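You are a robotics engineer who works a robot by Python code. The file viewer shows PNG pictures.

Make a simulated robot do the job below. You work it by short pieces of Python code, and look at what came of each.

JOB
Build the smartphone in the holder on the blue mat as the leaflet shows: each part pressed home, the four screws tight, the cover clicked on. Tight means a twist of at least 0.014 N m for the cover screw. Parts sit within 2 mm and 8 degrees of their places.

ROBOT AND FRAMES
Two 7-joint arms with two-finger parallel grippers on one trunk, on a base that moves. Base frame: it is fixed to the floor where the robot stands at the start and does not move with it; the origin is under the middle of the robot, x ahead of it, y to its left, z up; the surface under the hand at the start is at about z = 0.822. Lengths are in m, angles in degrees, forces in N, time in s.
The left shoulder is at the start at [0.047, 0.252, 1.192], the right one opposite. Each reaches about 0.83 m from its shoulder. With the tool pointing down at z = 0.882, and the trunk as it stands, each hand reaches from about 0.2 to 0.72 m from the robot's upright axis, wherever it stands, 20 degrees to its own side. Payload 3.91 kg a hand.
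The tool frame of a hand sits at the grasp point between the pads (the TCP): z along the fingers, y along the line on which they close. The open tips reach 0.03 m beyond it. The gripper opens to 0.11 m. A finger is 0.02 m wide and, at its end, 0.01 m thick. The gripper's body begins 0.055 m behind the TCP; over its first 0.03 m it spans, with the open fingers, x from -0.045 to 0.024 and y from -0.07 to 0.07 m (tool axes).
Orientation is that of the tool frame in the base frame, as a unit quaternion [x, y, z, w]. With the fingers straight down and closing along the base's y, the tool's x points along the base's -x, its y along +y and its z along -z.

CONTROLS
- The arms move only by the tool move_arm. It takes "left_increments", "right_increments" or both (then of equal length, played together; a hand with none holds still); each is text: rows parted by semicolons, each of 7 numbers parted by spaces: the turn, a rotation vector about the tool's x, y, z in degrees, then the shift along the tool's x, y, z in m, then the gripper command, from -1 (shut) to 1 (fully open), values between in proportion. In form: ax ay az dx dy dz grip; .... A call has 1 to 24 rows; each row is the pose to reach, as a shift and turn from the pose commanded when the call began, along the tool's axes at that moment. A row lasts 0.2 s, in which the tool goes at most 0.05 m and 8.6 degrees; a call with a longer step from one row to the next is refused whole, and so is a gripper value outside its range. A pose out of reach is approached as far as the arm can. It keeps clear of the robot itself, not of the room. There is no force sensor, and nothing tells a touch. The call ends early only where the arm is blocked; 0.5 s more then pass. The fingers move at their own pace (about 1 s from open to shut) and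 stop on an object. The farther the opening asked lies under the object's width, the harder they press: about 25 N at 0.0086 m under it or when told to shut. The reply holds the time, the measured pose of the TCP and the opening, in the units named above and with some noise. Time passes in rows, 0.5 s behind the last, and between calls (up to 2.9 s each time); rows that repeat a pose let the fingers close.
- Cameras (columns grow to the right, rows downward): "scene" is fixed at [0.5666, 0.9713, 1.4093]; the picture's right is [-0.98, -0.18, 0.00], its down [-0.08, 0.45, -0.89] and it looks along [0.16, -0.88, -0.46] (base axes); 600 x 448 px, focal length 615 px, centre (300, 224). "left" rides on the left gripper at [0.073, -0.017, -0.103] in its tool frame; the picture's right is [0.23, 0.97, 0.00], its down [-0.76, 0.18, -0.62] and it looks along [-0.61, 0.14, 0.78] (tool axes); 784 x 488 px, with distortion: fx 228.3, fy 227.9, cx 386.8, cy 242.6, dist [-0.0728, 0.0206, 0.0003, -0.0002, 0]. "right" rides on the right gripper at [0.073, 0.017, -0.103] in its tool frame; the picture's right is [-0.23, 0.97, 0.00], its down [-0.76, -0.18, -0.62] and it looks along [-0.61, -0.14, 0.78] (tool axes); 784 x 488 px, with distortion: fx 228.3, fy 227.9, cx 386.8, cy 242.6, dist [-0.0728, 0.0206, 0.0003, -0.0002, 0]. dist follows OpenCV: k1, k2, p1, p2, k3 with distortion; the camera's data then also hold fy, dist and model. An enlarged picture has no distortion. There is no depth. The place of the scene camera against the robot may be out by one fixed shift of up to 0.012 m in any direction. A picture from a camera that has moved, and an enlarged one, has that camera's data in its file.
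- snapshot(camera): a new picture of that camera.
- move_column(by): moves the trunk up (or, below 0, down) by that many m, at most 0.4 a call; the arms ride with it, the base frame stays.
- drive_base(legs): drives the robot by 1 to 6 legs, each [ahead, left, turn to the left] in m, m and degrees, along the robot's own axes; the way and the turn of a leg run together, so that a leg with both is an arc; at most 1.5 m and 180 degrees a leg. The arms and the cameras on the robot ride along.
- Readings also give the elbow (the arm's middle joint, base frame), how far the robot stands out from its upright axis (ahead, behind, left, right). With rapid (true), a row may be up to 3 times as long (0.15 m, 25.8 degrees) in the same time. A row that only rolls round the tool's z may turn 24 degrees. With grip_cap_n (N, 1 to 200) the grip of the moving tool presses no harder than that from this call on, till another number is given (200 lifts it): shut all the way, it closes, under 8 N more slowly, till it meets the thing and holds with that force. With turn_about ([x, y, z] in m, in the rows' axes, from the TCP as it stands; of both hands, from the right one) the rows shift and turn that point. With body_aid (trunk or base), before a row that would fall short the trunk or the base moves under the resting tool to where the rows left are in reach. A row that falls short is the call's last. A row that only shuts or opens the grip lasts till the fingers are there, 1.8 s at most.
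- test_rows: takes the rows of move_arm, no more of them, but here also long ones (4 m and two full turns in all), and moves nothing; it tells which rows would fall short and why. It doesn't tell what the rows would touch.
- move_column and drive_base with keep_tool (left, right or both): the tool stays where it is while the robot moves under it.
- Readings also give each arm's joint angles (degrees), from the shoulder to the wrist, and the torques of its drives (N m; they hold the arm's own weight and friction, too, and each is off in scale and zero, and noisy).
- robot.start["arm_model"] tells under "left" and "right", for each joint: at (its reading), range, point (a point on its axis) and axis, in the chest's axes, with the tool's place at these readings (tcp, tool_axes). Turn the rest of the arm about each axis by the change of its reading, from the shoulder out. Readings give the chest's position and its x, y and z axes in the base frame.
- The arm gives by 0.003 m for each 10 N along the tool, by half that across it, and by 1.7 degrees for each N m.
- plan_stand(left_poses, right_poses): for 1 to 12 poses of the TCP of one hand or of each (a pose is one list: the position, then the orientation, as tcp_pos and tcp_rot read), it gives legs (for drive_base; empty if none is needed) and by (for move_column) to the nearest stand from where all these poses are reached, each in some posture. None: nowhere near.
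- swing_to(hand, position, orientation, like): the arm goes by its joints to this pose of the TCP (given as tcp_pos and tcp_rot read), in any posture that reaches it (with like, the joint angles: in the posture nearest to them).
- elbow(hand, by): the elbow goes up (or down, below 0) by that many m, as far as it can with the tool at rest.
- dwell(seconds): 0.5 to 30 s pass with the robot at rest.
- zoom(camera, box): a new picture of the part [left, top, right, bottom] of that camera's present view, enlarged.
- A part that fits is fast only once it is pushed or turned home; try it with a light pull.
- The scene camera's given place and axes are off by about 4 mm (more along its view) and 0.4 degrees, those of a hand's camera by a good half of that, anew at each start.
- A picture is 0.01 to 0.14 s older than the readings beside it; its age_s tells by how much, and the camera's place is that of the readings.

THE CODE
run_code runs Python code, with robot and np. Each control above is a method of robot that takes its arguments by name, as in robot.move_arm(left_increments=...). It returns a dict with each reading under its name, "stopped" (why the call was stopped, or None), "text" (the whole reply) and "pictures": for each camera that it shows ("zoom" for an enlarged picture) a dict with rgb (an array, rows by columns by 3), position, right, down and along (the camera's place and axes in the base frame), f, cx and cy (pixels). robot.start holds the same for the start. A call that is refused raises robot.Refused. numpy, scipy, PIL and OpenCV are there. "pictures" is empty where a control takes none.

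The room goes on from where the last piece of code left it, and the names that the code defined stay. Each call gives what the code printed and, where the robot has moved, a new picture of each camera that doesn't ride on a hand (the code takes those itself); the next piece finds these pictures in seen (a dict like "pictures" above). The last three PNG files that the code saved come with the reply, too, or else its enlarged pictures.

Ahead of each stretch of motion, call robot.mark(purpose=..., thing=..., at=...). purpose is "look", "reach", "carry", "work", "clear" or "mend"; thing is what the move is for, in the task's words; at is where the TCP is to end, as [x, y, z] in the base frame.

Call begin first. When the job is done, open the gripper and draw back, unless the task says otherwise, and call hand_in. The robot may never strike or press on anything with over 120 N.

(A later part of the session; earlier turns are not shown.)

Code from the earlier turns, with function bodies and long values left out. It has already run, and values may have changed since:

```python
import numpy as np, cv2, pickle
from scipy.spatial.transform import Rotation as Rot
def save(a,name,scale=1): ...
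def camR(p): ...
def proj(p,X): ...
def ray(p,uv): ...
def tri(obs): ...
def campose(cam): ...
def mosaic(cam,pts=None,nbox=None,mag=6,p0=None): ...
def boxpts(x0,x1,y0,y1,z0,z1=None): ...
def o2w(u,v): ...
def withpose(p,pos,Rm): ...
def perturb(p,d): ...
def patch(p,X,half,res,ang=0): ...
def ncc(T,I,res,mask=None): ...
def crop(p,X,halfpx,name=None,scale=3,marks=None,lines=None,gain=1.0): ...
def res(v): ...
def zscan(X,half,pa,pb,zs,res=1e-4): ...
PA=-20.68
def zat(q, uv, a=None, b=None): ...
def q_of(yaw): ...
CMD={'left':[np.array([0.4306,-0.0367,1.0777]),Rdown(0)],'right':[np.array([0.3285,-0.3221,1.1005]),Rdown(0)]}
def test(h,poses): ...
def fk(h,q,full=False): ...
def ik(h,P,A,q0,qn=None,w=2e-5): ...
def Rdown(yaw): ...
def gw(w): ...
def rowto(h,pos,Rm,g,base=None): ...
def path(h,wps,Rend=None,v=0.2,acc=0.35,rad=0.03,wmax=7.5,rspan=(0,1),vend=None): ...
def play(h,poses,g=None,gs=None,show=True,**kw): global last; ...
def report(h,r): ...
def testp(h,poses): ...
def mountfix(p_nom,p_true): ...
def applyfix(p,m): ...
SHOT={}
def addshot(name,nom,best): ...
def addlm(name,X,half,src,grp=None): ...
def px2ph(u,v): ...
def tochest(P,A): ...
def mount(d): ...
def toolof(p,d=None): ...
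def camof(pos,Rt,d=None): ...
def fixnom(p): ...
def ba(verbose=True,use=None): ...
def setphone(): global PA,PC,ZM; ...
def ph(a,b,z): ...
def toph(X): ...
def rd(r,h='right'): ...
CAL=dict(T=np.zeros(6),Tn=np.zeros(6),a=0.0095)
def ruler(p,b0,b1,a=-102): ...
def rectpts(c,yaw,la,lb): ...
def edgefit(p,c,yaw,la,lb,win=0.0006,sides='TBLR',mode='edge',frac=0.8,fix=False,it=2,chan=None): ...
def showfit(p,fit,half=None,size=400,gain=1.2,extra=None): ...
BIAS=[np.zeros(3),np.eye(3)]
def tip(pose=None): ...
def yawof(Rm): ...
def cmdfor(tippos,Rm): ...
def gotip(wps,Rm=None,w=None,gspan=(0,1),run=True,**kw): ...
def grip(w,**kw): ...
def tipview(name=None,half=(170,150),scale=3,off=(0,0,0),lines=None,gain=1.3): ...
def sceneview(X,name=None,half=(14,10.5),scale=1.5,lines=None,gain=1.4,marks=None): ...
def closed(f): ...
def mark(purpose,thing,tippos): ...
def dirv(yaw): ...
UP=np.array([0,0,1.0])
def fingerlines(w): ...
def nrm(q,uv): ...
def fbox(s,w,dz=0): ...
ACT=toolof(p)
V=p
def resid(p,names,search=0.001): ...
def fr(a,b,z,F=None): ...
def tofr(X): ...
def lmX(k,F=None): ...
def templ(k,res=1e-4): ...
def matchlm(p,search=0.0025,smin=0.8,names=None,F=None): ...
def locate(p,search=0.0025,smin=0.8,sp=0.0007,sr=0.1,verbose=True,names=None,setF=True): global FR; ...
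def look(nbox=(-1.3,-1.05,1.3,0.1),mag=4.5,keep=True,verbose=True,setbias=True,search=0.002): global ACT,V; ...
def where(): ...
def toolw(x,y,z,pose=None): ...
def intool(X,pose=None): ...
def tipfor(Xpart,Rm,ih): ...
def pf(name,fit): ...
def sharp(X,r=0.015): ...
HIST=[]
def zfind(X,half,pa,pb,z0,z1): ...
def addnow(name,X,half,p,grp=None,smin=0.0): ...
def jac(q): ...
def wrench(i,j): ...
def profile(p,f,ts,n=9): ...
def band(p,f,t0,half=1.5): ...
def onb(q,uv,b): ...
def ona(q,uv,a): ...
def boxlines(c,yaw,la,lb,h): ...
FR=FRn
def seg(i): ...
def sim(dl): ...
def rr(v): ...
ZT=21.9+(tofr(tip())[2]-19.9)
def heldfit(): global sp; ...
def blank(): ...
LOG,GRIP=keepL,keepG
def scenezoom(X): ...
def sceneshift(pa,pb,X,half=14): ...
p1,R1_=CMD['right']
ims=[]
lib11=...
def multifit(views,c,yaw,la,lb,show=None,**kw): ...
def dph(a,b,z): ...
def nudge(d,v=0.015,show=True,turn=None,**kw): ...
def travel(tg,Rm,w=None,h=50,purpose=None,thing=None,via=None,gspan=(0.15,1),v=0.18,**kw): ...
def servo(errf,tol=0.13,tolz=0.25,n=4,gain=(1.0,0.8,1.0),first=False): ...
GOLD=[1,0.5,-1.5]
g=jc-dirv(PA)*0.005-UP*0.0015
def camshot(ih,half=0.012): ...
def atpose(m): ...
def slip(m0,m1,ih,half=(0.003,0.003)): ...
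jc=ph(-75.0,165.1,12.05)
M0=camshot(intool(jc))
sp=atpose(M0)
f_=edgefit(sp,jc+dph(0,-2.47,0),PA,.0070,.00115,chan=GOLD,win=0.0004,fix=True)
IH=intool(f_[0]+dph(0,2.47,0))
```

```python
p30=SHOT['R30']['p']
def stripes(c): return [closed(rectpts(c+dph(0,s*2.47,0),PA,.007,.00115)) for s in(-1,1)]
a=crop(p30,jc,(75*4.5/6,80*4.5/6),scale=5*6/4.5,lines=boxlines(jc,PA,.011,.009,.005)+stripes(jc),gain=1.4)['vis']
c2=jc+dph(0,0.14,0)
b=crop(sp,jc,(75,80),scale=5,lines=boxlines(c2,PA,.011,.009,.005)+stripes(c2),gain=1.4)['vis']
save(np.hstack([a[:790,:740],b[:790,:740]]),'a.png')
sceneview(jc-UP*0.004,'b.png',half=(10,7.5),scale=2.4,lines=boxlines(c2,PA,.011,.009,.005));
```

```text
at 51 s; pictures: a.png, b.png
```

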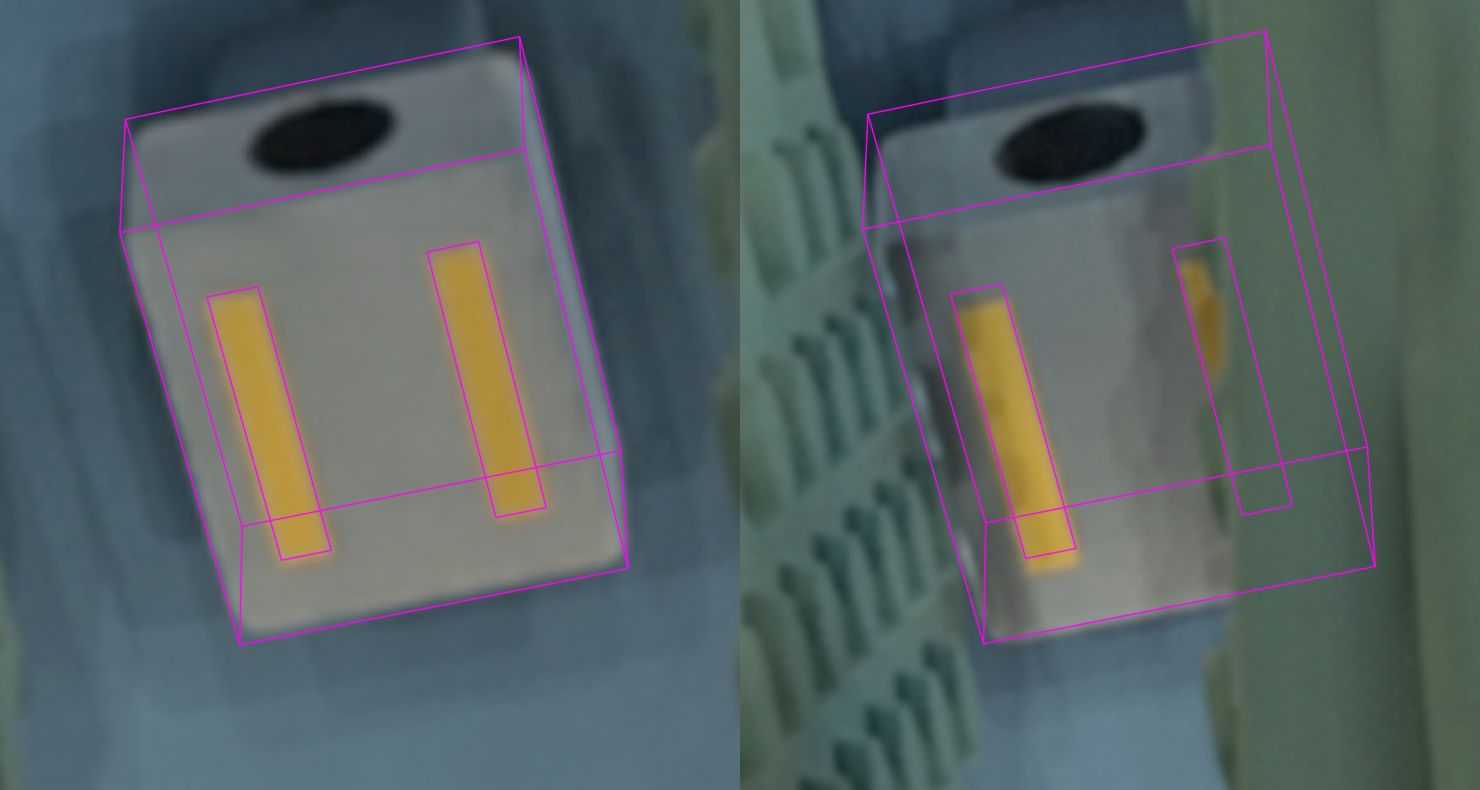

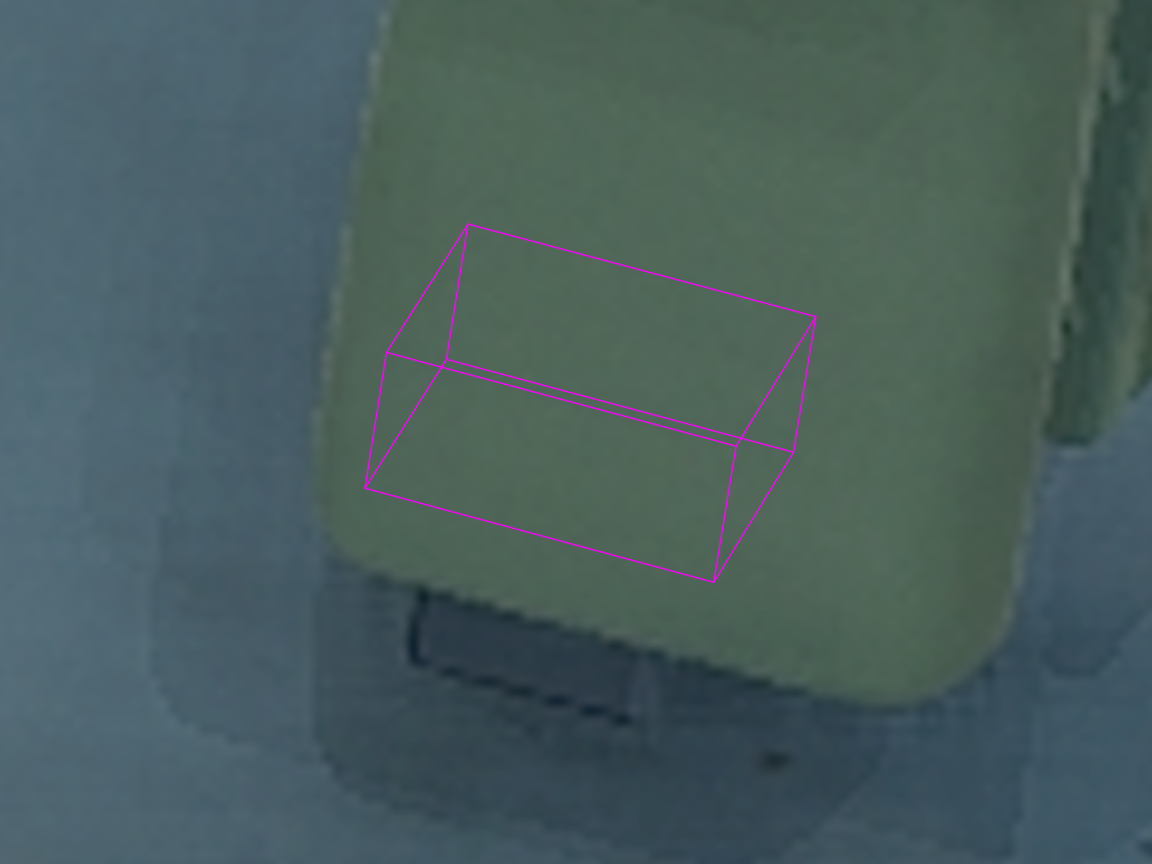

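```python
IH=np.array([-5.28,-0.15,27.97]); IH0=IH.copy()
BIAS[0]=np.array([0.0008,0.0006,-0.0001])
TGT=(74.5,13.58)
tg=tipfor(fr(*TGT,23.6+2.03),Rdown(PA+FR[2]),IH)
travel(tg,PA+FR[2],purpose='carry',thing='white jack (step 2)')
look(); M1=camshot(IH); print(slip(M0,M1,IH0+[2,-1,0],(0.005,0.002)))
def herr(): return np.array([*TGT,ZT])-tofr(toolw(*IH))
ZT=22.9+2.03
e=servo(herr)
sp=atpose(camshot(IH)); crop(sp,toolw(*IH),(120,100),'a.png',scale=4,gain=1.4,lines=[closed(rectpts(fr(*TGT,18.9),PA,.0116,.0096))]);
```

```text
t 54.1 tcp [ 0.4877 -0.2136  0.8751] -cmd mm [0.9 0.8 0.6] rot err [-0.14  0.14 -0.09] w 0.0085 q [81.5, 61.4, -75.1, 107.6, -106.6, 83.9, -113.9] elb [0.2534, -0.4098, 1.1065] chest [0.0688, 0.1201, 1.1989]
located on 23 of 23 (9 frame) median 0.06 shift [-0.5  0.  -0.3] turn [ 0.1  -0.02  0.02] FR [0.31 0.14 0.14]
R32 tip(frame) [69.61 13.48 23.53] yaw-PA -0.00 tilt [-0.26  0.04] act-cmd mm [ 1.07  0.34 -0.17]
(array([0.0884, 0.023 ]), 0.78)
  err [-0.39  0.26 -0.64]
located on 23 of 23 (9 frame) median 0.06 shift [-1.  -1.3 -0.4] turn [-0.01  0.   -0.  ] FR [0.31 0.15 0.12]
R33 tip(frame) [68.84 13.53 22.79] yaw-PA -0.03 tilt [-0.26  0.02] act-cmd mm [ 0.65  0.32 -0.28]
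  err [0.38 0.21 0.11]
located on 23 of 23 (9 frame) median 0.05 shift [-1.  -1.3 -0.5] turn [-0.02 -0.   -0.  ] FR [0.31 0.14 0.12]
R34 tip(frame) [68.93 13.54 22.88] yaw-PA -0.03 tilt [-0.27  0.02] act-cmd mm [ 0.32  0.27 -0.18]
  err [0.29 0.2  0.01]
located on 23 of 23 (9 frame) median 0.07 shift [-0.9 -1.3 -0.4] turn [-0.01  0.   -0.  ] FR [0.31 0.16 0.11]
R35 tip(frame) [68.97 13.58 22.9 ] yaw-PA -0.03 tilt [-0.26  0.02] act-cmd mm [ 0.04  0.25 -0.16]
  err [ 0.26  0.16 -0.01]
located on 23 of 23 (9 frame) median 0.06 shift [-1.  -1.3 -0.4] turn [-0.01 -0.   -0.01] FR [0.31 0.16 0.11]
R36 tip(frame) [68.94 13.62 22.9 ] yaw-PA -0.03 tilt [-0.26  0.01] act-cmd mm [-0.26  0.27 -0.16]
  err [ 0.28  0.12 -0.01]
at 56 s; pictures: scene, a.png
```

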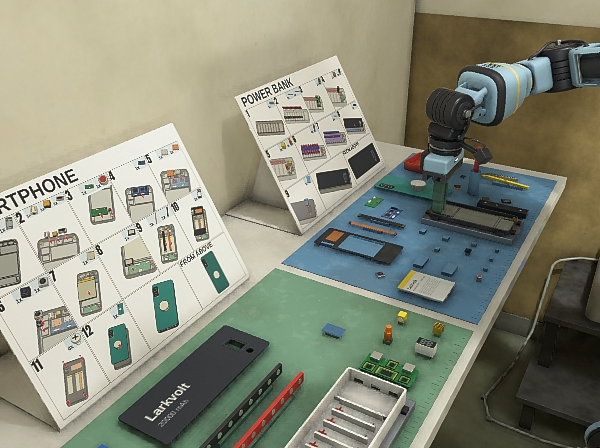

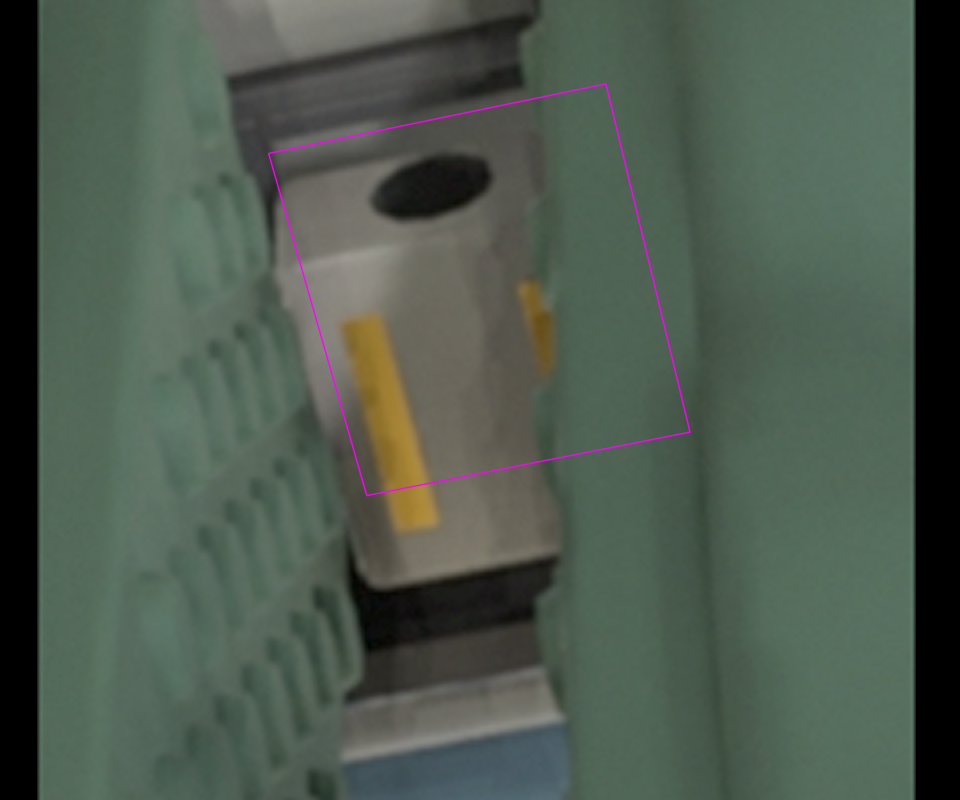

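```python
nudge(dph(0.55,0.1,0),show=False); look(); e=herr(); print(e)
if abs(e[0])<0.17 and abs(e[1])<0.17:
    mark('clear','white jack (step 2)',tip())
    grip(0.0135); look(); sp=sharp(fr(*TGT,22))
    pf('stripes',edgefit(sp,fr(*TGT,22.4),PA,.0070,.0061,chan=GOLD,sides='LR',fix=True))
    c2=fr(*TGT,22.4); crop(sp,c2,(110,90),'a.png',scale=5,gain=1.4,lines=stripes(c2)+[closed(rectpts(c2,PA,.011,.009))])
else: blank()
```

```text
located on 23 of 23 (9 frame) median 0.07 shift [-1.4 -0.7 -0.3] turn [0.09 0.03 0.  ] FR [0.3  0.15 0.12]
R37 tip(frame) [69.68 14.14 22.8 ] yaw-PA -0.01 tilt [-0.26  0.01] act-cmd mm [ 0.06  0.6  -0.26]
[-0.4604 -0.4088  0.092 ]
at 56 s; pictures: scene, none.png
```

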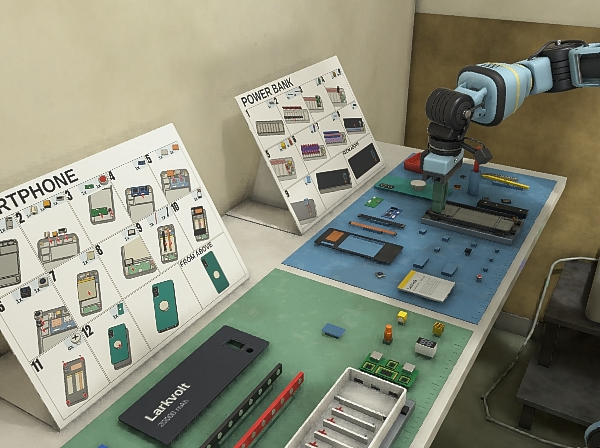

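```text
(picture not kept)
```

```python
rows=[]
for n,i in (('R3',2),('R4',4),('R5',7),('R6',8)): rows.append((n,toolof(SHOT[n]['p']),LOG[i]['cmd']))
for h in HIST: rows.append((h['n'],h['act'],h['cmd']))
for n,a,c in rows:
    print(n,'cmd',(c[0]*1000).round(2),'act',(a[0]*1000).round(2),'bias',((a[0]-c[0])*1000).round(2),'rot',Rot.from_matrix(a[1]@c[1].T).as_rotvec(degrees=True).round(2))
```

```text
R3 cmd [458.49 -10.12 859.56] act [459.1   -9.85 859.72] bias [0.62 0.27 0.16] rot [0.06 0.14 0.06]
R4 cmd [457.89 -10.43 857.99] act [458.71 -10.41 858.42] bias [0.82 0.02 0.42] rot [ 0.01 -0.07 -0.13]
R5 cmd [455.64 -10.72 859.67] act [456.25 -10.21 858.62] bias [ 0.62  0.51 -1.05] rot [-0.14 -0.02  0.03]
R6 cmd [ 480.63 -227.7   872.32] act [ 482.16 -227.05  871.84] bias [ 1.53  0.65 -0.48] rot [0.01 0.06 0.  ]
R8 cmd [ 480.12 -228.29  870.31] act [ 481.41 -227.76  869.83] bias [ 1.29  0.54 -0.47] rot [-0.02 -0.03 -0.02]
R9 cmd [ 480.25 -227.81  868.39] act [ 481.36 -227.71  869.81] bias [1.11 0.1  1.42] rot [-0.03 -0.09  0.  ]
R10 cmd [ 480.25 -227.81  866.39] act [ 481.25 -227.66  869.77] bias [1.   0.15 3.38] rot [-0.04 -0.22  0.02]
R11 cmd [ 480.25 -227.81  867.89] act [ 481.25 -226.63  869.84] bias [1.   1.18 1.94] rot [-0.03 -0.47  0.06]
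R12 cmd [ 481.46 -228.87  882.9 ] act [ 481.52 -228.19  881.97] bias [ 0.06  0.68 -0.93] rot [ 0.03 -0.02  0.05]
R13 cmd [ 482.   -228.21  873.77] act [ 481.99 -227.9   874.29] bias [-0.01  0.31  0.52] rot [ 0.06 -0.03  0.09]
R14 cmd [ 483.73 -229.29  873.77] act [ 483.23 -228.67  873.06] bias [-0.5   0.63 -0.71] rot [0.1  0.03 0.12]
R15 cmd [ 483.45 -229.19  869.57] act [ 484.13 -228.33  872.8 ] bias [0.68 0.85 3.24] rot [ 0.05 -0.12  0.09]
R16 cmd [ 482.39 -228.53  875.8 ] act [ 482.76 -228.64  874.94] bias [ 0.38 -0.11 -0.86] rot [0.07 0.04 0.11]
R17 cmd [ 481.77 -227.91  873.67] act [ 481.91 -227.81  872.82] bias [ 0.13  0.1  -0.85] rot [0.12 0.08 0.19]
R18 cmd [ 481.77 -227.91  873.27] act [ 481.88 -227.94  873.12] bias [ 0.11 -0.02 -0.14] rot [0.12 0.08 0.17]
R19 cmd [ 481.76 -227.53  870.47] act [ 481.83 -227.02  871.51] bias [0.07 0.51 1.04] rot [0.08 0.01 0.16]
R20 cmd [ 482.12 -227.99  872.37] act [ 481.92 -227.64  871.54] bias [-0.2   0.35 -0.82] rot [-0.01  0.01  0.17]
R21 cmd [ 482.4  -228.1   869.97] act [ 482.78 -227.48  870.11] bias [0.38 0.62 0.14] rot [-0.02  0.04  0.14]
R22 cmd [ 481.86 -228.11  863.17] act [ 482.6  -227.42  869.78] bias [0.74 0.69 6.62] rot [-0.05 -0.4   0.15]
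R23 cmd [ 482.4  -228.1   871.67] act [ 481.7  -227.36  870.91] bias [-0.7   0.74 -0.76] rot [-0.12 -0.26  0.09]
R24 cmd [ 481.95 -228.14  859.17] act [ 482.7  -227.23  869.72] bias [ 0.74  0.91 10.55] rot [-0.2  -0.31  0.02]
R25 cmd [ 482.87 -228.27  875.67] act [ 482.54 -227.61  875.13] bias [-0.33  0.67 -0.53] rot [-0.21  0.15  0.09]
R26 cmd [ 482.33 -228.28  860.37] act [ 482.99 -227.25  872.46] bias [ 0.66  1.03 12.09] rot [-0.29 -0.32  0.07]
R27 cmd [ 482.49 -228.13  871.37] act [ 482.51 -227.57  871.51] bias [0.02 0.56 0.14] rot [-0.24  0.16  0.07]
R28 cmd [ 482.49 -228.13  873.17] act [ 482.55 -227.52  872.8 ] bias [ 0.06  0.61 -0.37] rot [-0.22  0.13  0.07]
R29 cmd [ 482.21 -228.03  871.57] act [ 482.57 -227.67  871.64] bias [0.36 0.36 0.08] rot [-0.24  0.11  0.05]
R30 cmd [400.5  -20.   861.85] act [401.27 -19.4  862.41] bias [0.77 0.6  0.57] rot [ 0.02  0.09 -0.03]
R31 cmd [400.43 -20.18 860.65] act [401.3  -19.36 860.83] bias [0.87 0.83 0.18] rot [ 0.09  0.1  -0.05]
R32 cmd [ 486.78 -214.42  874.5 ] act [ 487.85 -214.09  874.33] bias [ 1.07  0.34 -0.17] rot [-0.17  0.14 -0.19]
R33 cmd [ 486.49 -214.1   873.86] act [ 487.14 -213.78  873.58] bias [ 0.65  0.32 -0.28] rot [-0.17  0.12 -0.22]
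R34 cmd [ 486.9  -214.08  873.86] act [ 487.22 -213.81  873.68] bias [ 0.32  0.27 -0.18] rot [-0.18  0.12 -0.22]
R35 cmd [ 487.24 -214.03  873.86] act [ 487.27 -213.78  873.7 ] bias [ 0.04  0.25 -0.16] rot [-0.17  0.12 -0.22]
R36 cmd [ 487.52 -214.    873.86] act [ 487.26 -213.73  873.7 ] bias [-0.26  0.27 -0.16] rot [-0.17  0.11 -0.22]
R37 cmd [ 488.07 -214.1   873.86] act [ 488.13 -213.5   873.6 ] bias [ 0.06  0.6  -0.26] rot [-0.17  0.11 -0.2 ]
at 56 s; pictures: none, as the robot has not moved
```

```python
def settle(d=(0,0,0),back=(-1.6,0,1.6),show=False,turn=None,**kw):
    "shift the aim by d (a,b,z mm), always ending with the same short diagonal step"
    Rm=CMD['right'][1] if turn is None else turn@CMD['right'][1]
    p=CMD['right'][0]+dph(*d)+(CMD['right'][1][:,2]-Rm[:,2])*0.03
    return play('right',[(p+dph(*back),Rm),(p+dph(*back),Rm),(p,Rm)],show=show,**kw)
mark('carry','white jack (step 2)',tip())
settle(herr()); look(); e=herr(); print(e)
if abs(e[0])>0.15 or abs(e[1])>0.15:
    settle(e); look(); e=herr(); print(e)
blank()
```

```text
located on 24 of 24 (9 frame) median 0.06 shift [-0.1 -0.5 -0.6] turn [ 0.   -0.04 -0.04] FR [0.3  0.14 0.13]
R38 tip(frame) [69.79 13.23 22.86] yaw-PA -0.01 tilt [-0.27  0.02] act-cmd mm [ 0.42 -0.05 -0.29]
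[-0.5668  0.5033  0.0302]
located on 23 of 23 (9 frame) median 0.06 shift [-0.8 -0.  -0. ] turn [ 0.11 -0.11  0.01] FR [0.31 0.15 0.12]
R39 tip(frame) [68.74 13.93 22.67] yaw-PA -0.02 tilt [-0.27  0.03] act-cmd mm [ 0.05  0.29 -0.51]
[ 0.4842 -0.1921  0.2209]
at 58 s; pictures: scene, none.png
```

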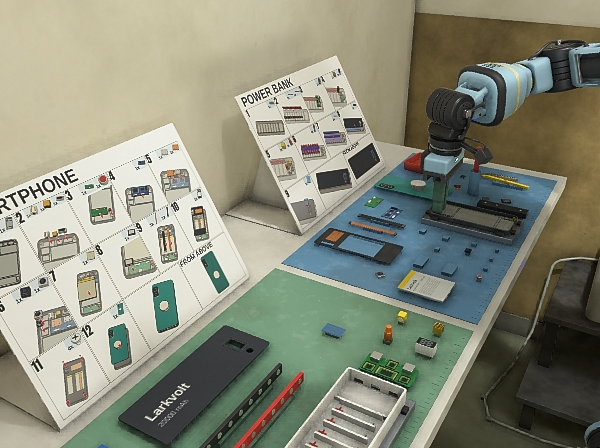

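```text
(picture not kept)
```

```python
def trim(e,lever=33.0,show=False,yaw=0.0,**kw):
    "shift a held point by e=(a,b) mm by tilting about the TCP"
    d=dph(e[0],e[1],0); rv=np.cross(-UP,d)/(lever/1000)+UP*np.radians(yaw)
    Rm=Rot.from_rotvec(rv).as_matrix()@CMD['right'][1]
    return play('right',[(CMD['right'][0],Rm)],show=show,**kw)
IHB=IH+[0,0,5]
def herr(): return np.array([*TGT,ZT-5])-tofr(toolw(*IHB))
e=herr(); print(e); trim(e); look(); e=herr(); print(e,(ACT[0]*1000).round(2))
blank()
```

```text
[ 0.4782 -0.1696  0.2208]
located on 23 of 23 (9 frame) median 0.07 shift [-0.2  0.3 -1.2] turn [0.01 0.01 0.07] FR [0.31 0.16 0.11]
R40 tip(frame) [68.68 13.77 22.46] yaw-PA -0.05 tilt [-0.66 -0.56] act-cmd mm [-0.38  0.36 -0.73]
[ 0.5065 -0.0058  0.3684] [ 486.77 -213.3   873.25]
at 59 s; pictures: scene, none.png
```

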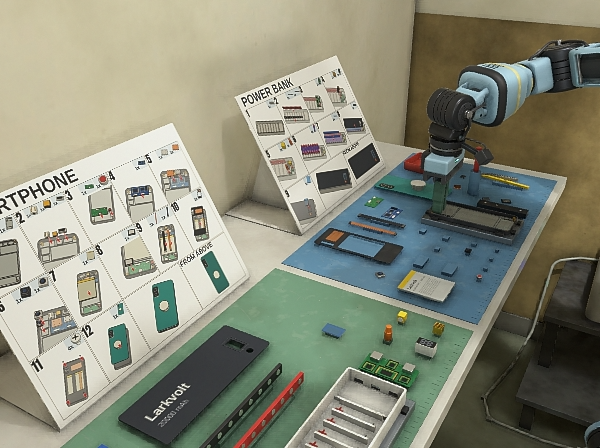

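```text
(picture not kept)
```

```python
BACK=np.array([-0.003,-0.0025,0.005])
def reapproach(d=(0,0,0),Rm=None,show=False,**kw):
    Rm=CMD['right'][1] if Rm is None else Rm
    p=CMD['right'][0]+dph(*d)+(CMD['right'][1][:,2]-Rm[:,2])*0.03
    return play('right',[(p+BACK*k,Rm) for k in (0.6,1,1,0.67,0.33,0)],show=show,**kw)
Rl=BIAS[1].T@Rdown(PA+FR[2])
reapproach((0.3,0,0.3),Rl); look(); e=herr(); print(e,(ACT[0]*1000).round(2))
if abs(e[0])>0.17 or abs(e[1])>0.17:
    reapproach(e); look(); e=herr(); print(e,(ACT[0]*1000).round(2))
blank()
```

```text
located on 22 of 22 (9 frame) median 0.06 shift [-0.7 -1.  -0. ] turn [-0.05 -0.04 -0.02] FR [0.31 0.14 0.13]
R41 tip(frame) [69.84 14.17 23.06] yaw-PA 0.35 tilt [ 0.13 -0.4 ] act-cmd mm [ 0.36  0.37 -0.43]
[-0.6368 -0.4732 -0.1877] [ 488.08 -213.73  873.85]
located on 23 of 23 (9 frame) median 0.06 shift [-0.6 -1.1 -0. ] turn [-0.06 -0.04 -0.02] FR [0.31 0.14 0.14]
R42 tip(frame) [69.49 13.76 22.92] yaw-PA 0.36 tilt [ 0.12 -0.36] act-cmd mm [ 0.68  0.34 -0.38]
[-0.2898 -0.0661 -0.0453] [ 487.63 -213.98  873.71]
at 62 s; pictures: scene, none.png
```

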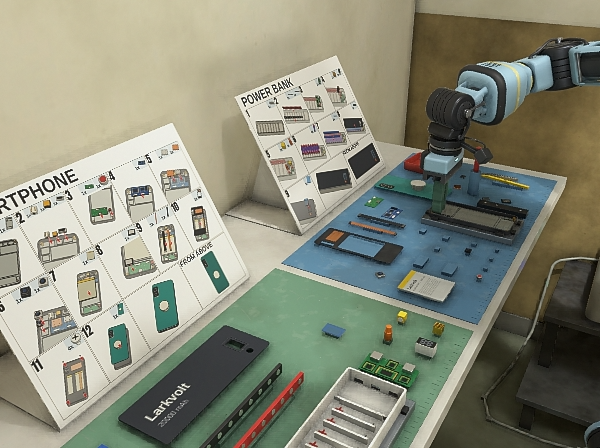

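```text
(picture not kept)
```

```python
reapproach((-0.2,-0.05,0)); look(); e=herr(); print(e,(ACT[0]*1000).round(2))
if abs(e[0])<0.3 and abs(e[1])<0.25:
    mark('clear','white jack (step 2)',tip())
    grip(0.0135); look(); sp=sharp(fr(*TGT,22))
    pf('stripes',edgefit(sp,fr(*TGT,22.4),PA,.0070,.0061,chan=GOLD,sides='LR',fix=True))
    c2=fr(*TGT,22.4); crop(sp,c2,(110,90),'a.png',scale=5,gain=1.4,lines=stripes(c2)+[closed(rectpts(c2,PA,.011,.009))])
else: blank()
```

```text
located on 22 of 22 (9 frame) median 0.06 shift [-0.7 -1.2 -0.1] turn [-0.04 -0.03 -0.02] FR [0.3  0.13 0.14]
R43 tip(frame) [69.65 13.84 22.84] yaw-PA 0.35 tilt [ 0.13 -0.36] act-cmd mm [ 1.04  0.32 -0.46]
[-0.4411 -0.1433  0.0306] [ 487.79 -213.97  873.64]
at 64 s; pictures: scene, none.png
```

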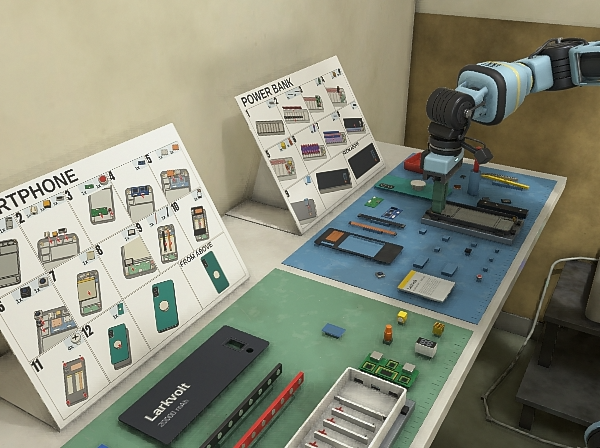

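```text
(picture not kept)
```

```python
def release_jack():
    global sp
    mark('clear','white jack (step 2)',tip())
    grip(0.0135); look(); sp=sharp(fr(*TGT,22))
    pf('stripes',edgefit(sp,fr(*TGT,22.4),PA,.0070,.0061,chan=GOLD,sides='LR',fix=True))
    c2=fr(*TGT,22.4); crop(sp,c2,(110,90),'a.png',scale=5,gain=1.4,lines=stripes(c2)+[closed(rectpts(c2,PA,.011,.009))])
for k in range(2):
    nudge(dph(-0.3,-0.08,0),show=False); look(); e=herr(); print(e,(ACT[0]*1000).round(2))
    if e[0]>-0.28: break
if abs(e[0])<0.3 and abs(e[1])<0.27: release_jack()
else: blank()
```

```text
located on 22 of 22 (9 frame) median 0.06 shift [-0.7 -1.1 -0.1] turn [-0.04 -0.04 -0.02] FR [0.31 0.13 0.14]
R44 tip(frame) [69.47 13.84 22.88] yaw-PA 0.37 tilt [ 0.14 -0.37] act-cmd mm [ 1.18  0.34 -0.42]
[-0.2644 -0.1463 -0.0118] [ 487.62 -213.92  873.68]
t 64.5 tcp [ 0.488  -0.2129  0.8738] -cmd mm [ 1.6  1.4 -0.3] rot err [ 0.19 -0.06  0.09] w 0.0132 q [82.9, 62.0, -76.9, 108.0, -106.1, 82.5, -114.0] elb [0.253, -0.4099, 1.1116] chest [0.0691, 0.1201, 1.1982]
located on 22 of 22 (8 frame) median 0.05 shift [-0.6 -1.1 -0.1] turn [-0.05 -0.04 -0.02] FR [0.3  0.22 0.09]
R45 tip(frame) [69.44 13.7  22.98] yaw-PA 0.36 tilt [ 0.12 -0.38] act-cmd mm [ 1.12  0.26 -0.33]
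stripes fr [74.5  13.72 22.4 ] yaw-PA 0.15 size 7.00 x 6.10 res 0.016
at 65 s; pictures: scene, a.png
```

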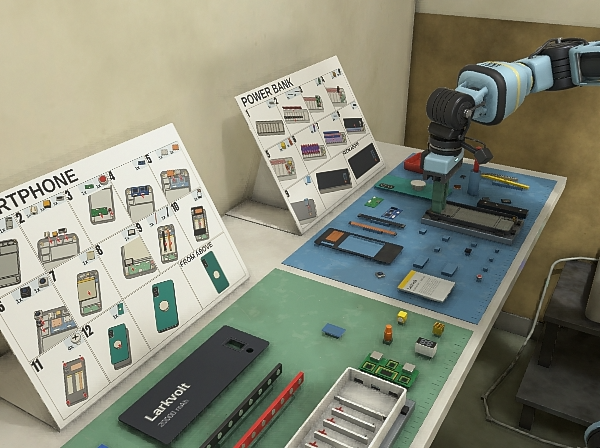

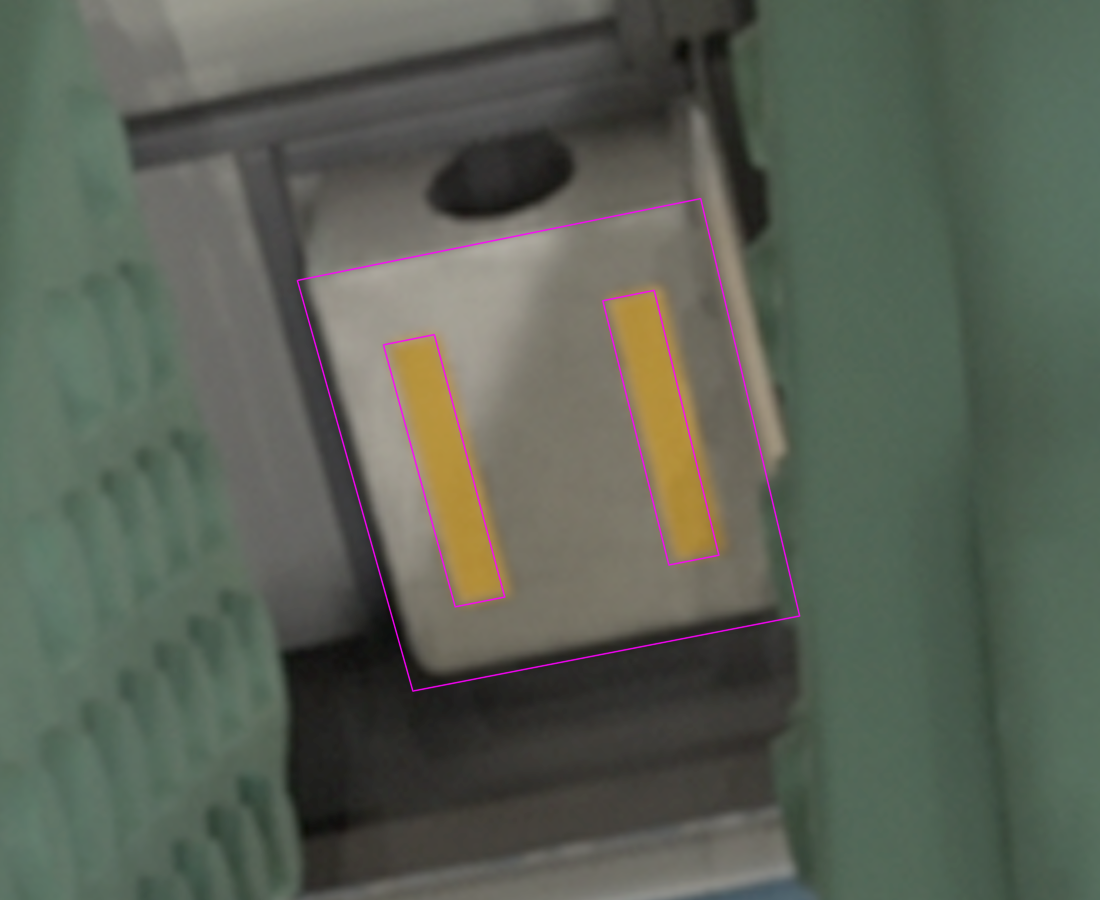

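```python
mark('work','white jack (step 2)',fr(69.5,13.7,22.5))
p1,R1_=CMD['right']
play('right',[(p1+dph(0,0,1.8),R1_),(p1+dph(0,0,1.8),R1_)],gs=[GRIP['right'],gw(0)],show=False,grip_cap_n=6)
nudge(dph(-0.3,0,-9),v=0.02); print(last['right_joint torques'])
look(setbias=False)
EAR=multifit(['R32','R43','R1','L0','R0'],ph(9.5,-135.5,3.7),PA+30,.0115,.0048,win=0.0012,show='a.png')
```

```text
t 66.5 tcp [ 0.4885 -0.2121  0.873 ] -cmd mm [2.3 2.1 6.1] rot err [ 0.02 -0.38 -0.03] w 0.0 q [82.7, 61.8, -76.9, 107.9, -106.4, 82.4, -113.9] elb [0.2525, -0.4091, 1.1114] chest [0.0695, 0.1211, 1.1974]
[7.68, 3.45, 3.95, 0.63, 0.26, -0.08, 0.04]
located on 23 of 23 (10 frame) median 0.07 shift [-0.6 -0.7 -0.9] turn [-0.03  0.    0.02] FR [0.25 0.21 0.1 ]
R46 tip(frame) [69.18 14.5  22.32] yaw-PA 0.35 tilt [ 0.01 -0.56] act-cmd mm [1.3  1.07 6.22]
ph [   8.96 -136.78    4.08] yaw-PA [30.17 30.17 30.02 30.15 30.08] size 11.91 x 4.92 miss [0.03 0.03 0.05 0.   0.1 ]
at 67 s; pictures: scene, a.png
```

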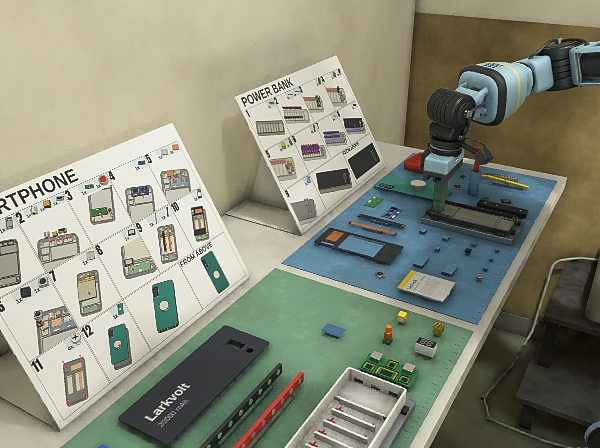

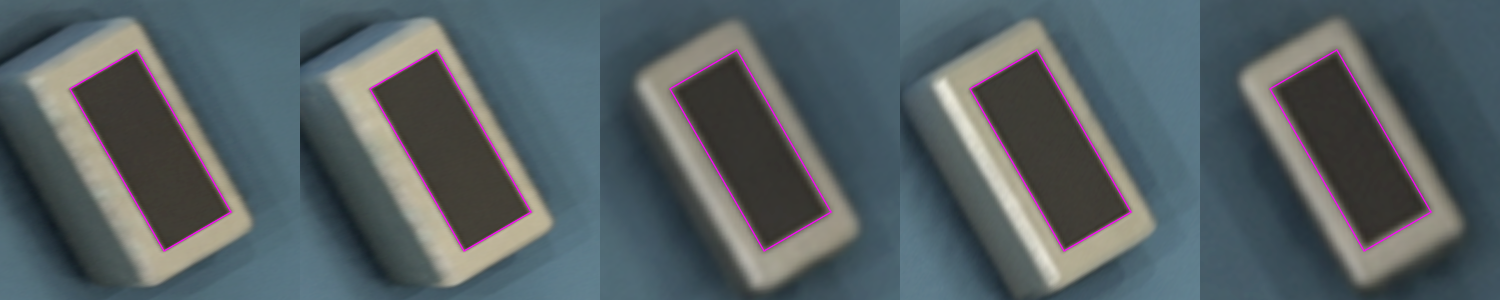

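```python
def scenemosaic(pts):
    m=mosaic('scene',np.array(pts)); S=SHOT['S0']['p']; return withpose(m,S['position'],camR(S))
sm=scenemosaic([toolw(x,y,z) for x in(-80,130) for y in(-70,70) for z in(-190,0)])
def tb(x0,x1,y0,y1,z): return closed([toolw(x0,y0,z),toolw(x1,y0,z),toolw(x1,y1,z),toolw(x0,y1,z)])
qh=crop(sm,toolw(20,0,-95),(330,300),'a.png',scale=2,lines=[tb(-45,24,-70,70,-55),tb(-45,24,-70,70,-85)],marks=[V['position']],gain=1.5)
S=SHOT['S0']['p']; a=crop(S,np.array([0.405,-0.362,0.885]),(60,200),scale=3,gain=1.3); 
b=crop(SHOT['R1']['p'],np.array([0.405,-0.362,0.89]),(200,200),scale=3,gain=1.3)
save(np.hstack([a['vis'],b['vis']]),'b.png')
c=crop(SHOT['L0']['p'],np.array([0.405,-0.362,0.89]),(500,200),'c.png',scale=1.5,gain=1.3)
```

```text
at 67 s; pictures: a.png, b.png, c.png
```

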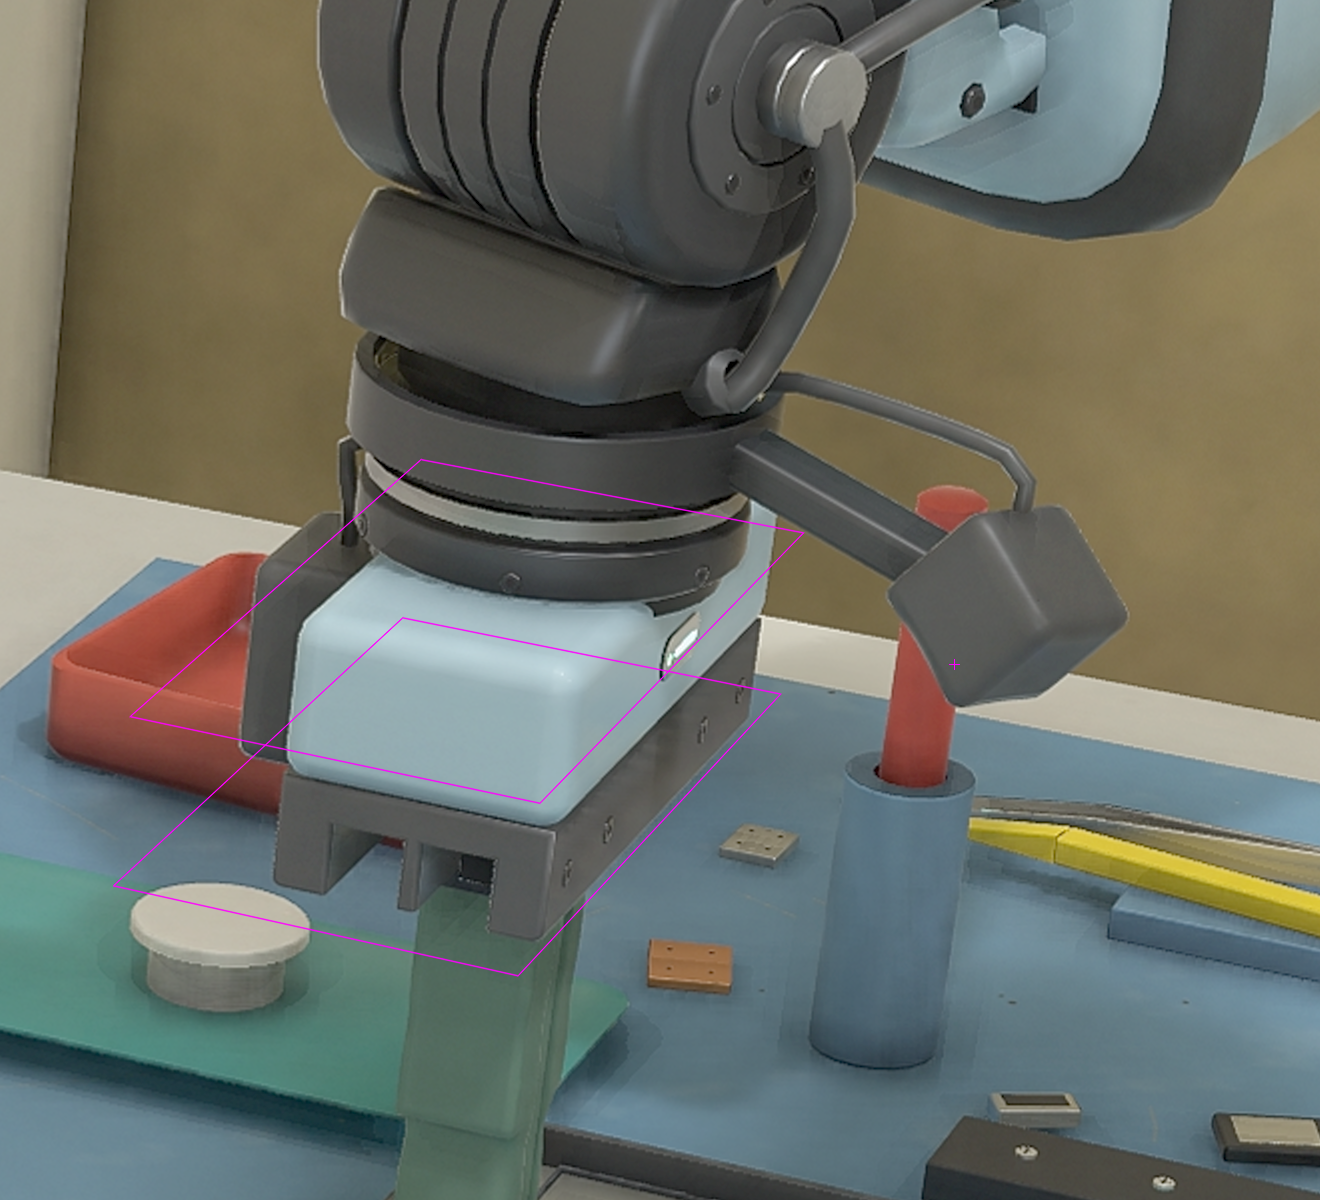

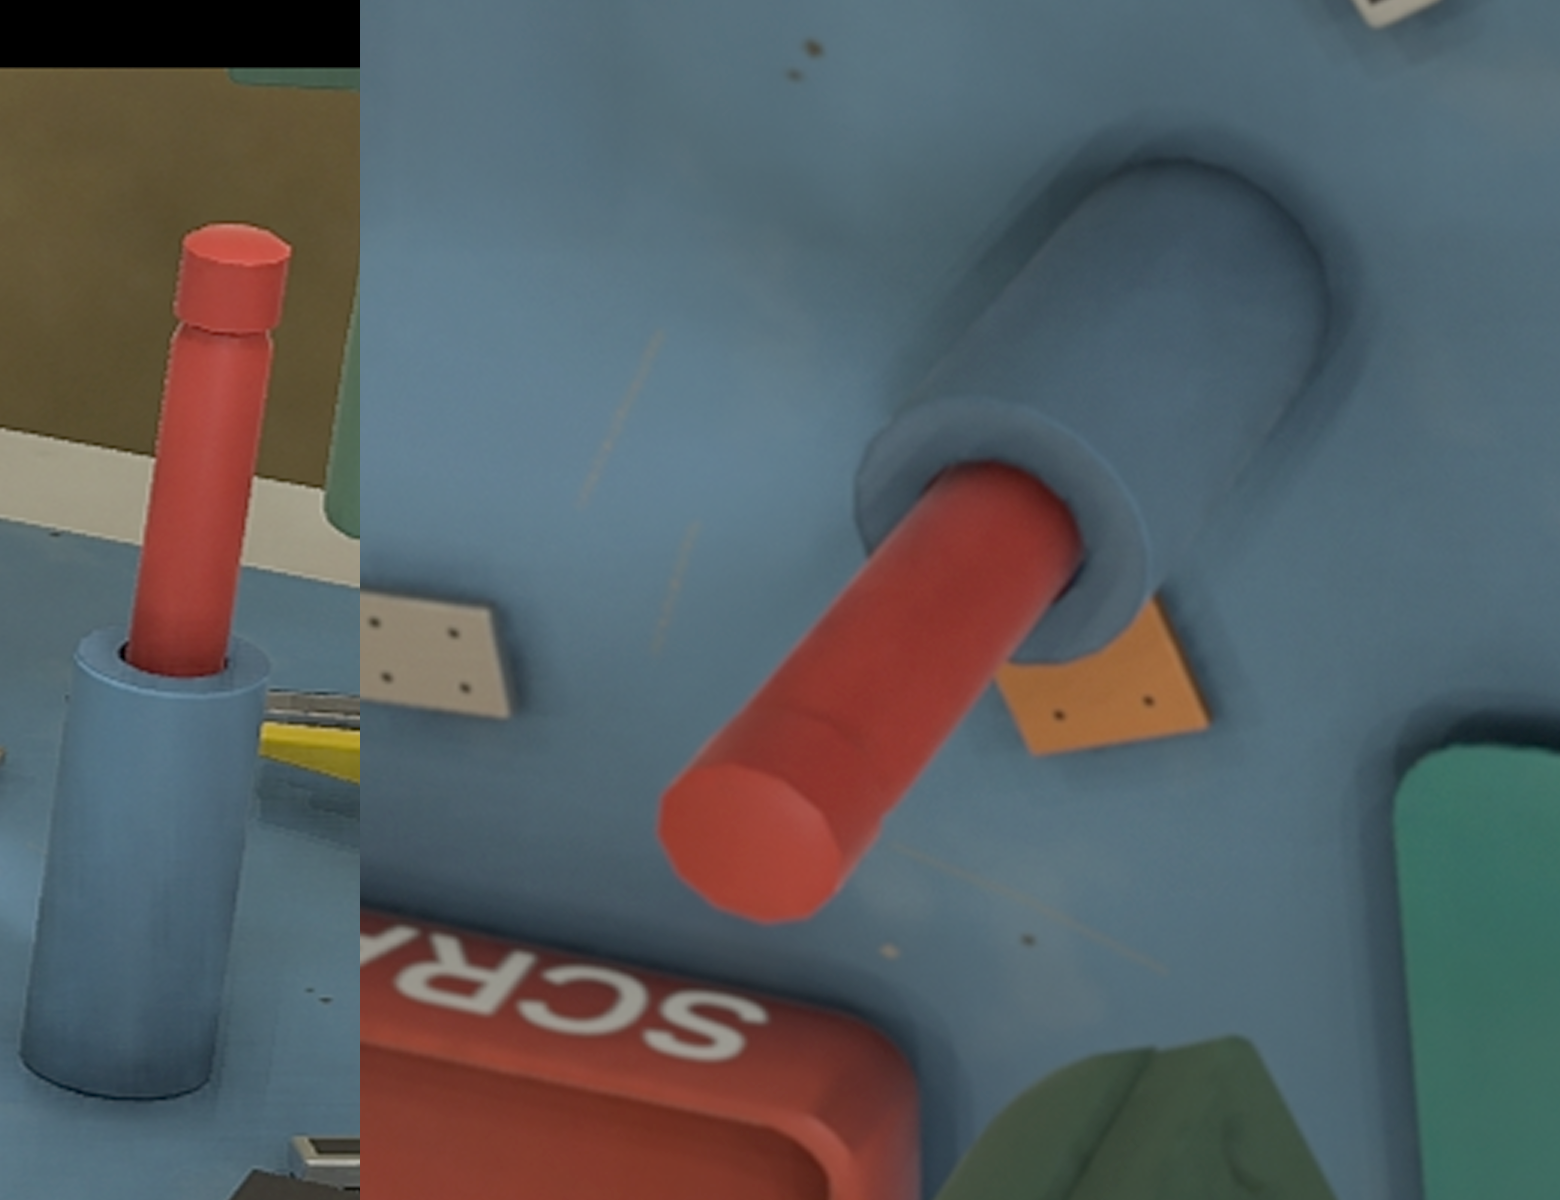

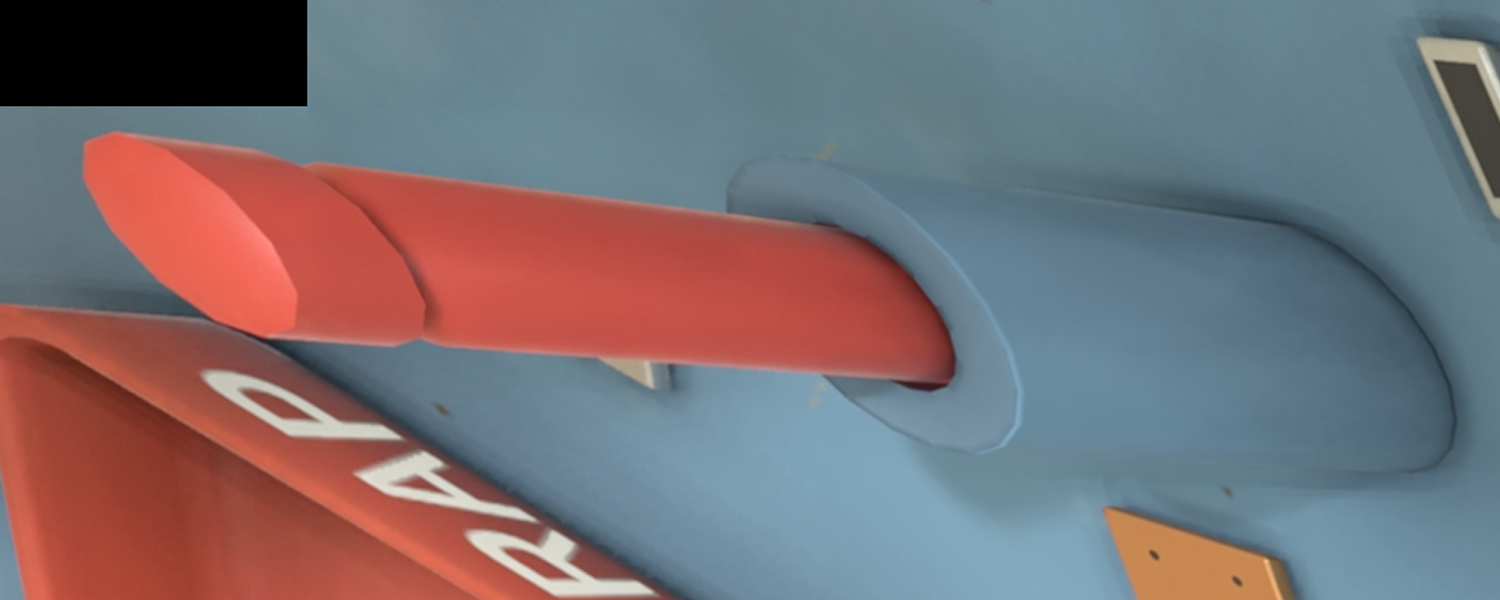

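```python
X,e=tri([(a,(236,246)),(b,(750-360+360-360+0+0,843)),(c,(191,236))]) if False else tri([(a,(236,246)),(b,(750-360,843)),(c,(191,236))]); print('top',X,toph(X),np.array(e)*1e3); DTOP=X
X,e=tri([(a,(172,659)),(b,(1002-360,530)),(c,(875,305))]); print('stand',X,toph(X),np.array(e)*1e3); STAND=X
def ontool(q,uv,ax,val):
    o=intool(q['position']); d=intool(q['position']+ray(q,uv))-o; return o+(val-o[ax])/d[ax]*d
print('rail near corners',ontool(qh,(543,938),0,24),ontool(qh,(274,882),0,-24),'far',ontool(qh,(752,712),0,24))
print('box bottom',ontool(qh,(241,752),0,-45),'box top near',ontool(qh,(262,565),0,-45),'far',ontool(qh,(325,515),0,-45))
print('cam',[ontool(qh,uv,1,30) for uv in((955,705),(890,595),(1040,697),(1127,615))])
print('ring',ontool(qh,(355,530),1,0),ontool(qh,(748,545),1,0),ontool(qh,(350,420),1,0))
yw=PA+30.1-90; ec=ph(8.96,-136.78,4.05)
print('driver top in tool',intool(DTOP,(ec-dirv(yw)*0.0055+UP*0.0285,Rdown(yw))))
```

```text
top [ 0.4042 -0.3627  0.9318] [  44.1771 -154.6674  110.9914] [0.0696 0.0798 0.1028]
stand [ 0.4047 -0.3633  0.8765] [  44.8707 -155.0393   55.6636] [0.1773 0.1369 0.1488]
rail near corners [ 24.      58.2272 -57.065 ] [-24.      51.0176 -53.2993] far [ 24.     -52.658  -57.5898]
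box bottom [-45.      11.7857 -58.0186] box top near [-45.      11.1625 -91.7917] far [-45.     -19.6136 -90.782 ]
cam [array([ 77.0153,  30.    , -99.0436]), array([  64.3184,   30.    , -115.0821]), array([  89.9315,   30.    , -103.1581]), array([ 101.1382,   30.    , -119.2938])]
ring [-33.1901   0.     -96.7865] [  33.0428    0.     -107.4053] [ -36.1609    0.     -115.7889]
driver top in tool [-38.6371  21.4975 -78.4414]
at 67 s; pictures: none, as the robot has not moved
```

```python
lib12=r'''
def Rtilt(yaw,pitch=0,roll=0):
    "pitch>0: the top of the hand leans to the camera's side"
    return Rdown(yaw)@Rot.from_euler('yx',[-pitch,roll],degrees=True).as_matrix()
def clearance(ps,w=0.03,driver=True):
    pts=[(np.r_[STAND[:2],ZM+z/1000],12.5) for z in range(2,57,3)]+([(np.r_[DTOP[:2],ZM+z/1000],6.5) for z in list(range(58,112,2))+[112]] if driver else [])
    h=w*500
    boxes=[((-45,24),(-70,70),(-95,-55)),((-11.5,11.5),(-h-16,h+16),(-55,10)),((-10.5,10.5),(-h-11,h+11),(10,30)),((-37,37),(-37,37),(-150,-95)),((30,105),(-10,45),(-140,-97))]
    best=(1e9,None)
    for i,(p,Rm) in enumerate(ps):
        for X,r in pts:
            c=Rm.T@(X-p-BIAS[0])*1000
            for k,bx in enumerate(boxes):
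                d=np.array([max(lo-x,0,x-hi) for x,(lo,hi) in zip(c,bx)]); dw=Rm@(d*np.sign(c-np.array([np.mean(b) for b in bx])))
                dist=np.hypot(max(np.hypot(dw[0],dw[1])-r,0),dw[2]) if np.hypot(dw[0],dw[1])>r or abs(dw[2])>1.5 else np.hypot(dw[0],dw[1])-r
                if dist<best[0]: best=(round(dist,1),i,k)
    return best
def unload(d,show=False,**kw):
    p,Rm=CMD['right']; n=max(2,int(d/0.004)); return play('right',[(p+UP*d*k/n,Rm) for k in range(1,n+1)],show=show,**kw)
'''
open('lib12.py','w').write(lib12); exec(lib12)
BIAS[0]=np.array([0.0007,0.0003,0.0]); BIAS[1]=Rot.from_rotvec(np.radians([0.0,0.05,0.0])).as_matrix()
Re=Rtilt(yw,12); print(Re[:,2],dirv(yw))
g=ec-dirv(yw)*0.003*np.cos(np.radians(12)); g[2]=ZM+0.0021+0.0012
ps,gs=travel(g,Re,w=0.023,run=False,h=52); print(len(ps),clearance(ps,0.023),testp('right',ps))
```

```text
[ 0.0339 -0.2051 -0.9781] [ 0.163  -0.9866  0.    ]
14 (np.float64(3.2), 13, 0) every row is in reach
at 67 s; pictures: scene
```

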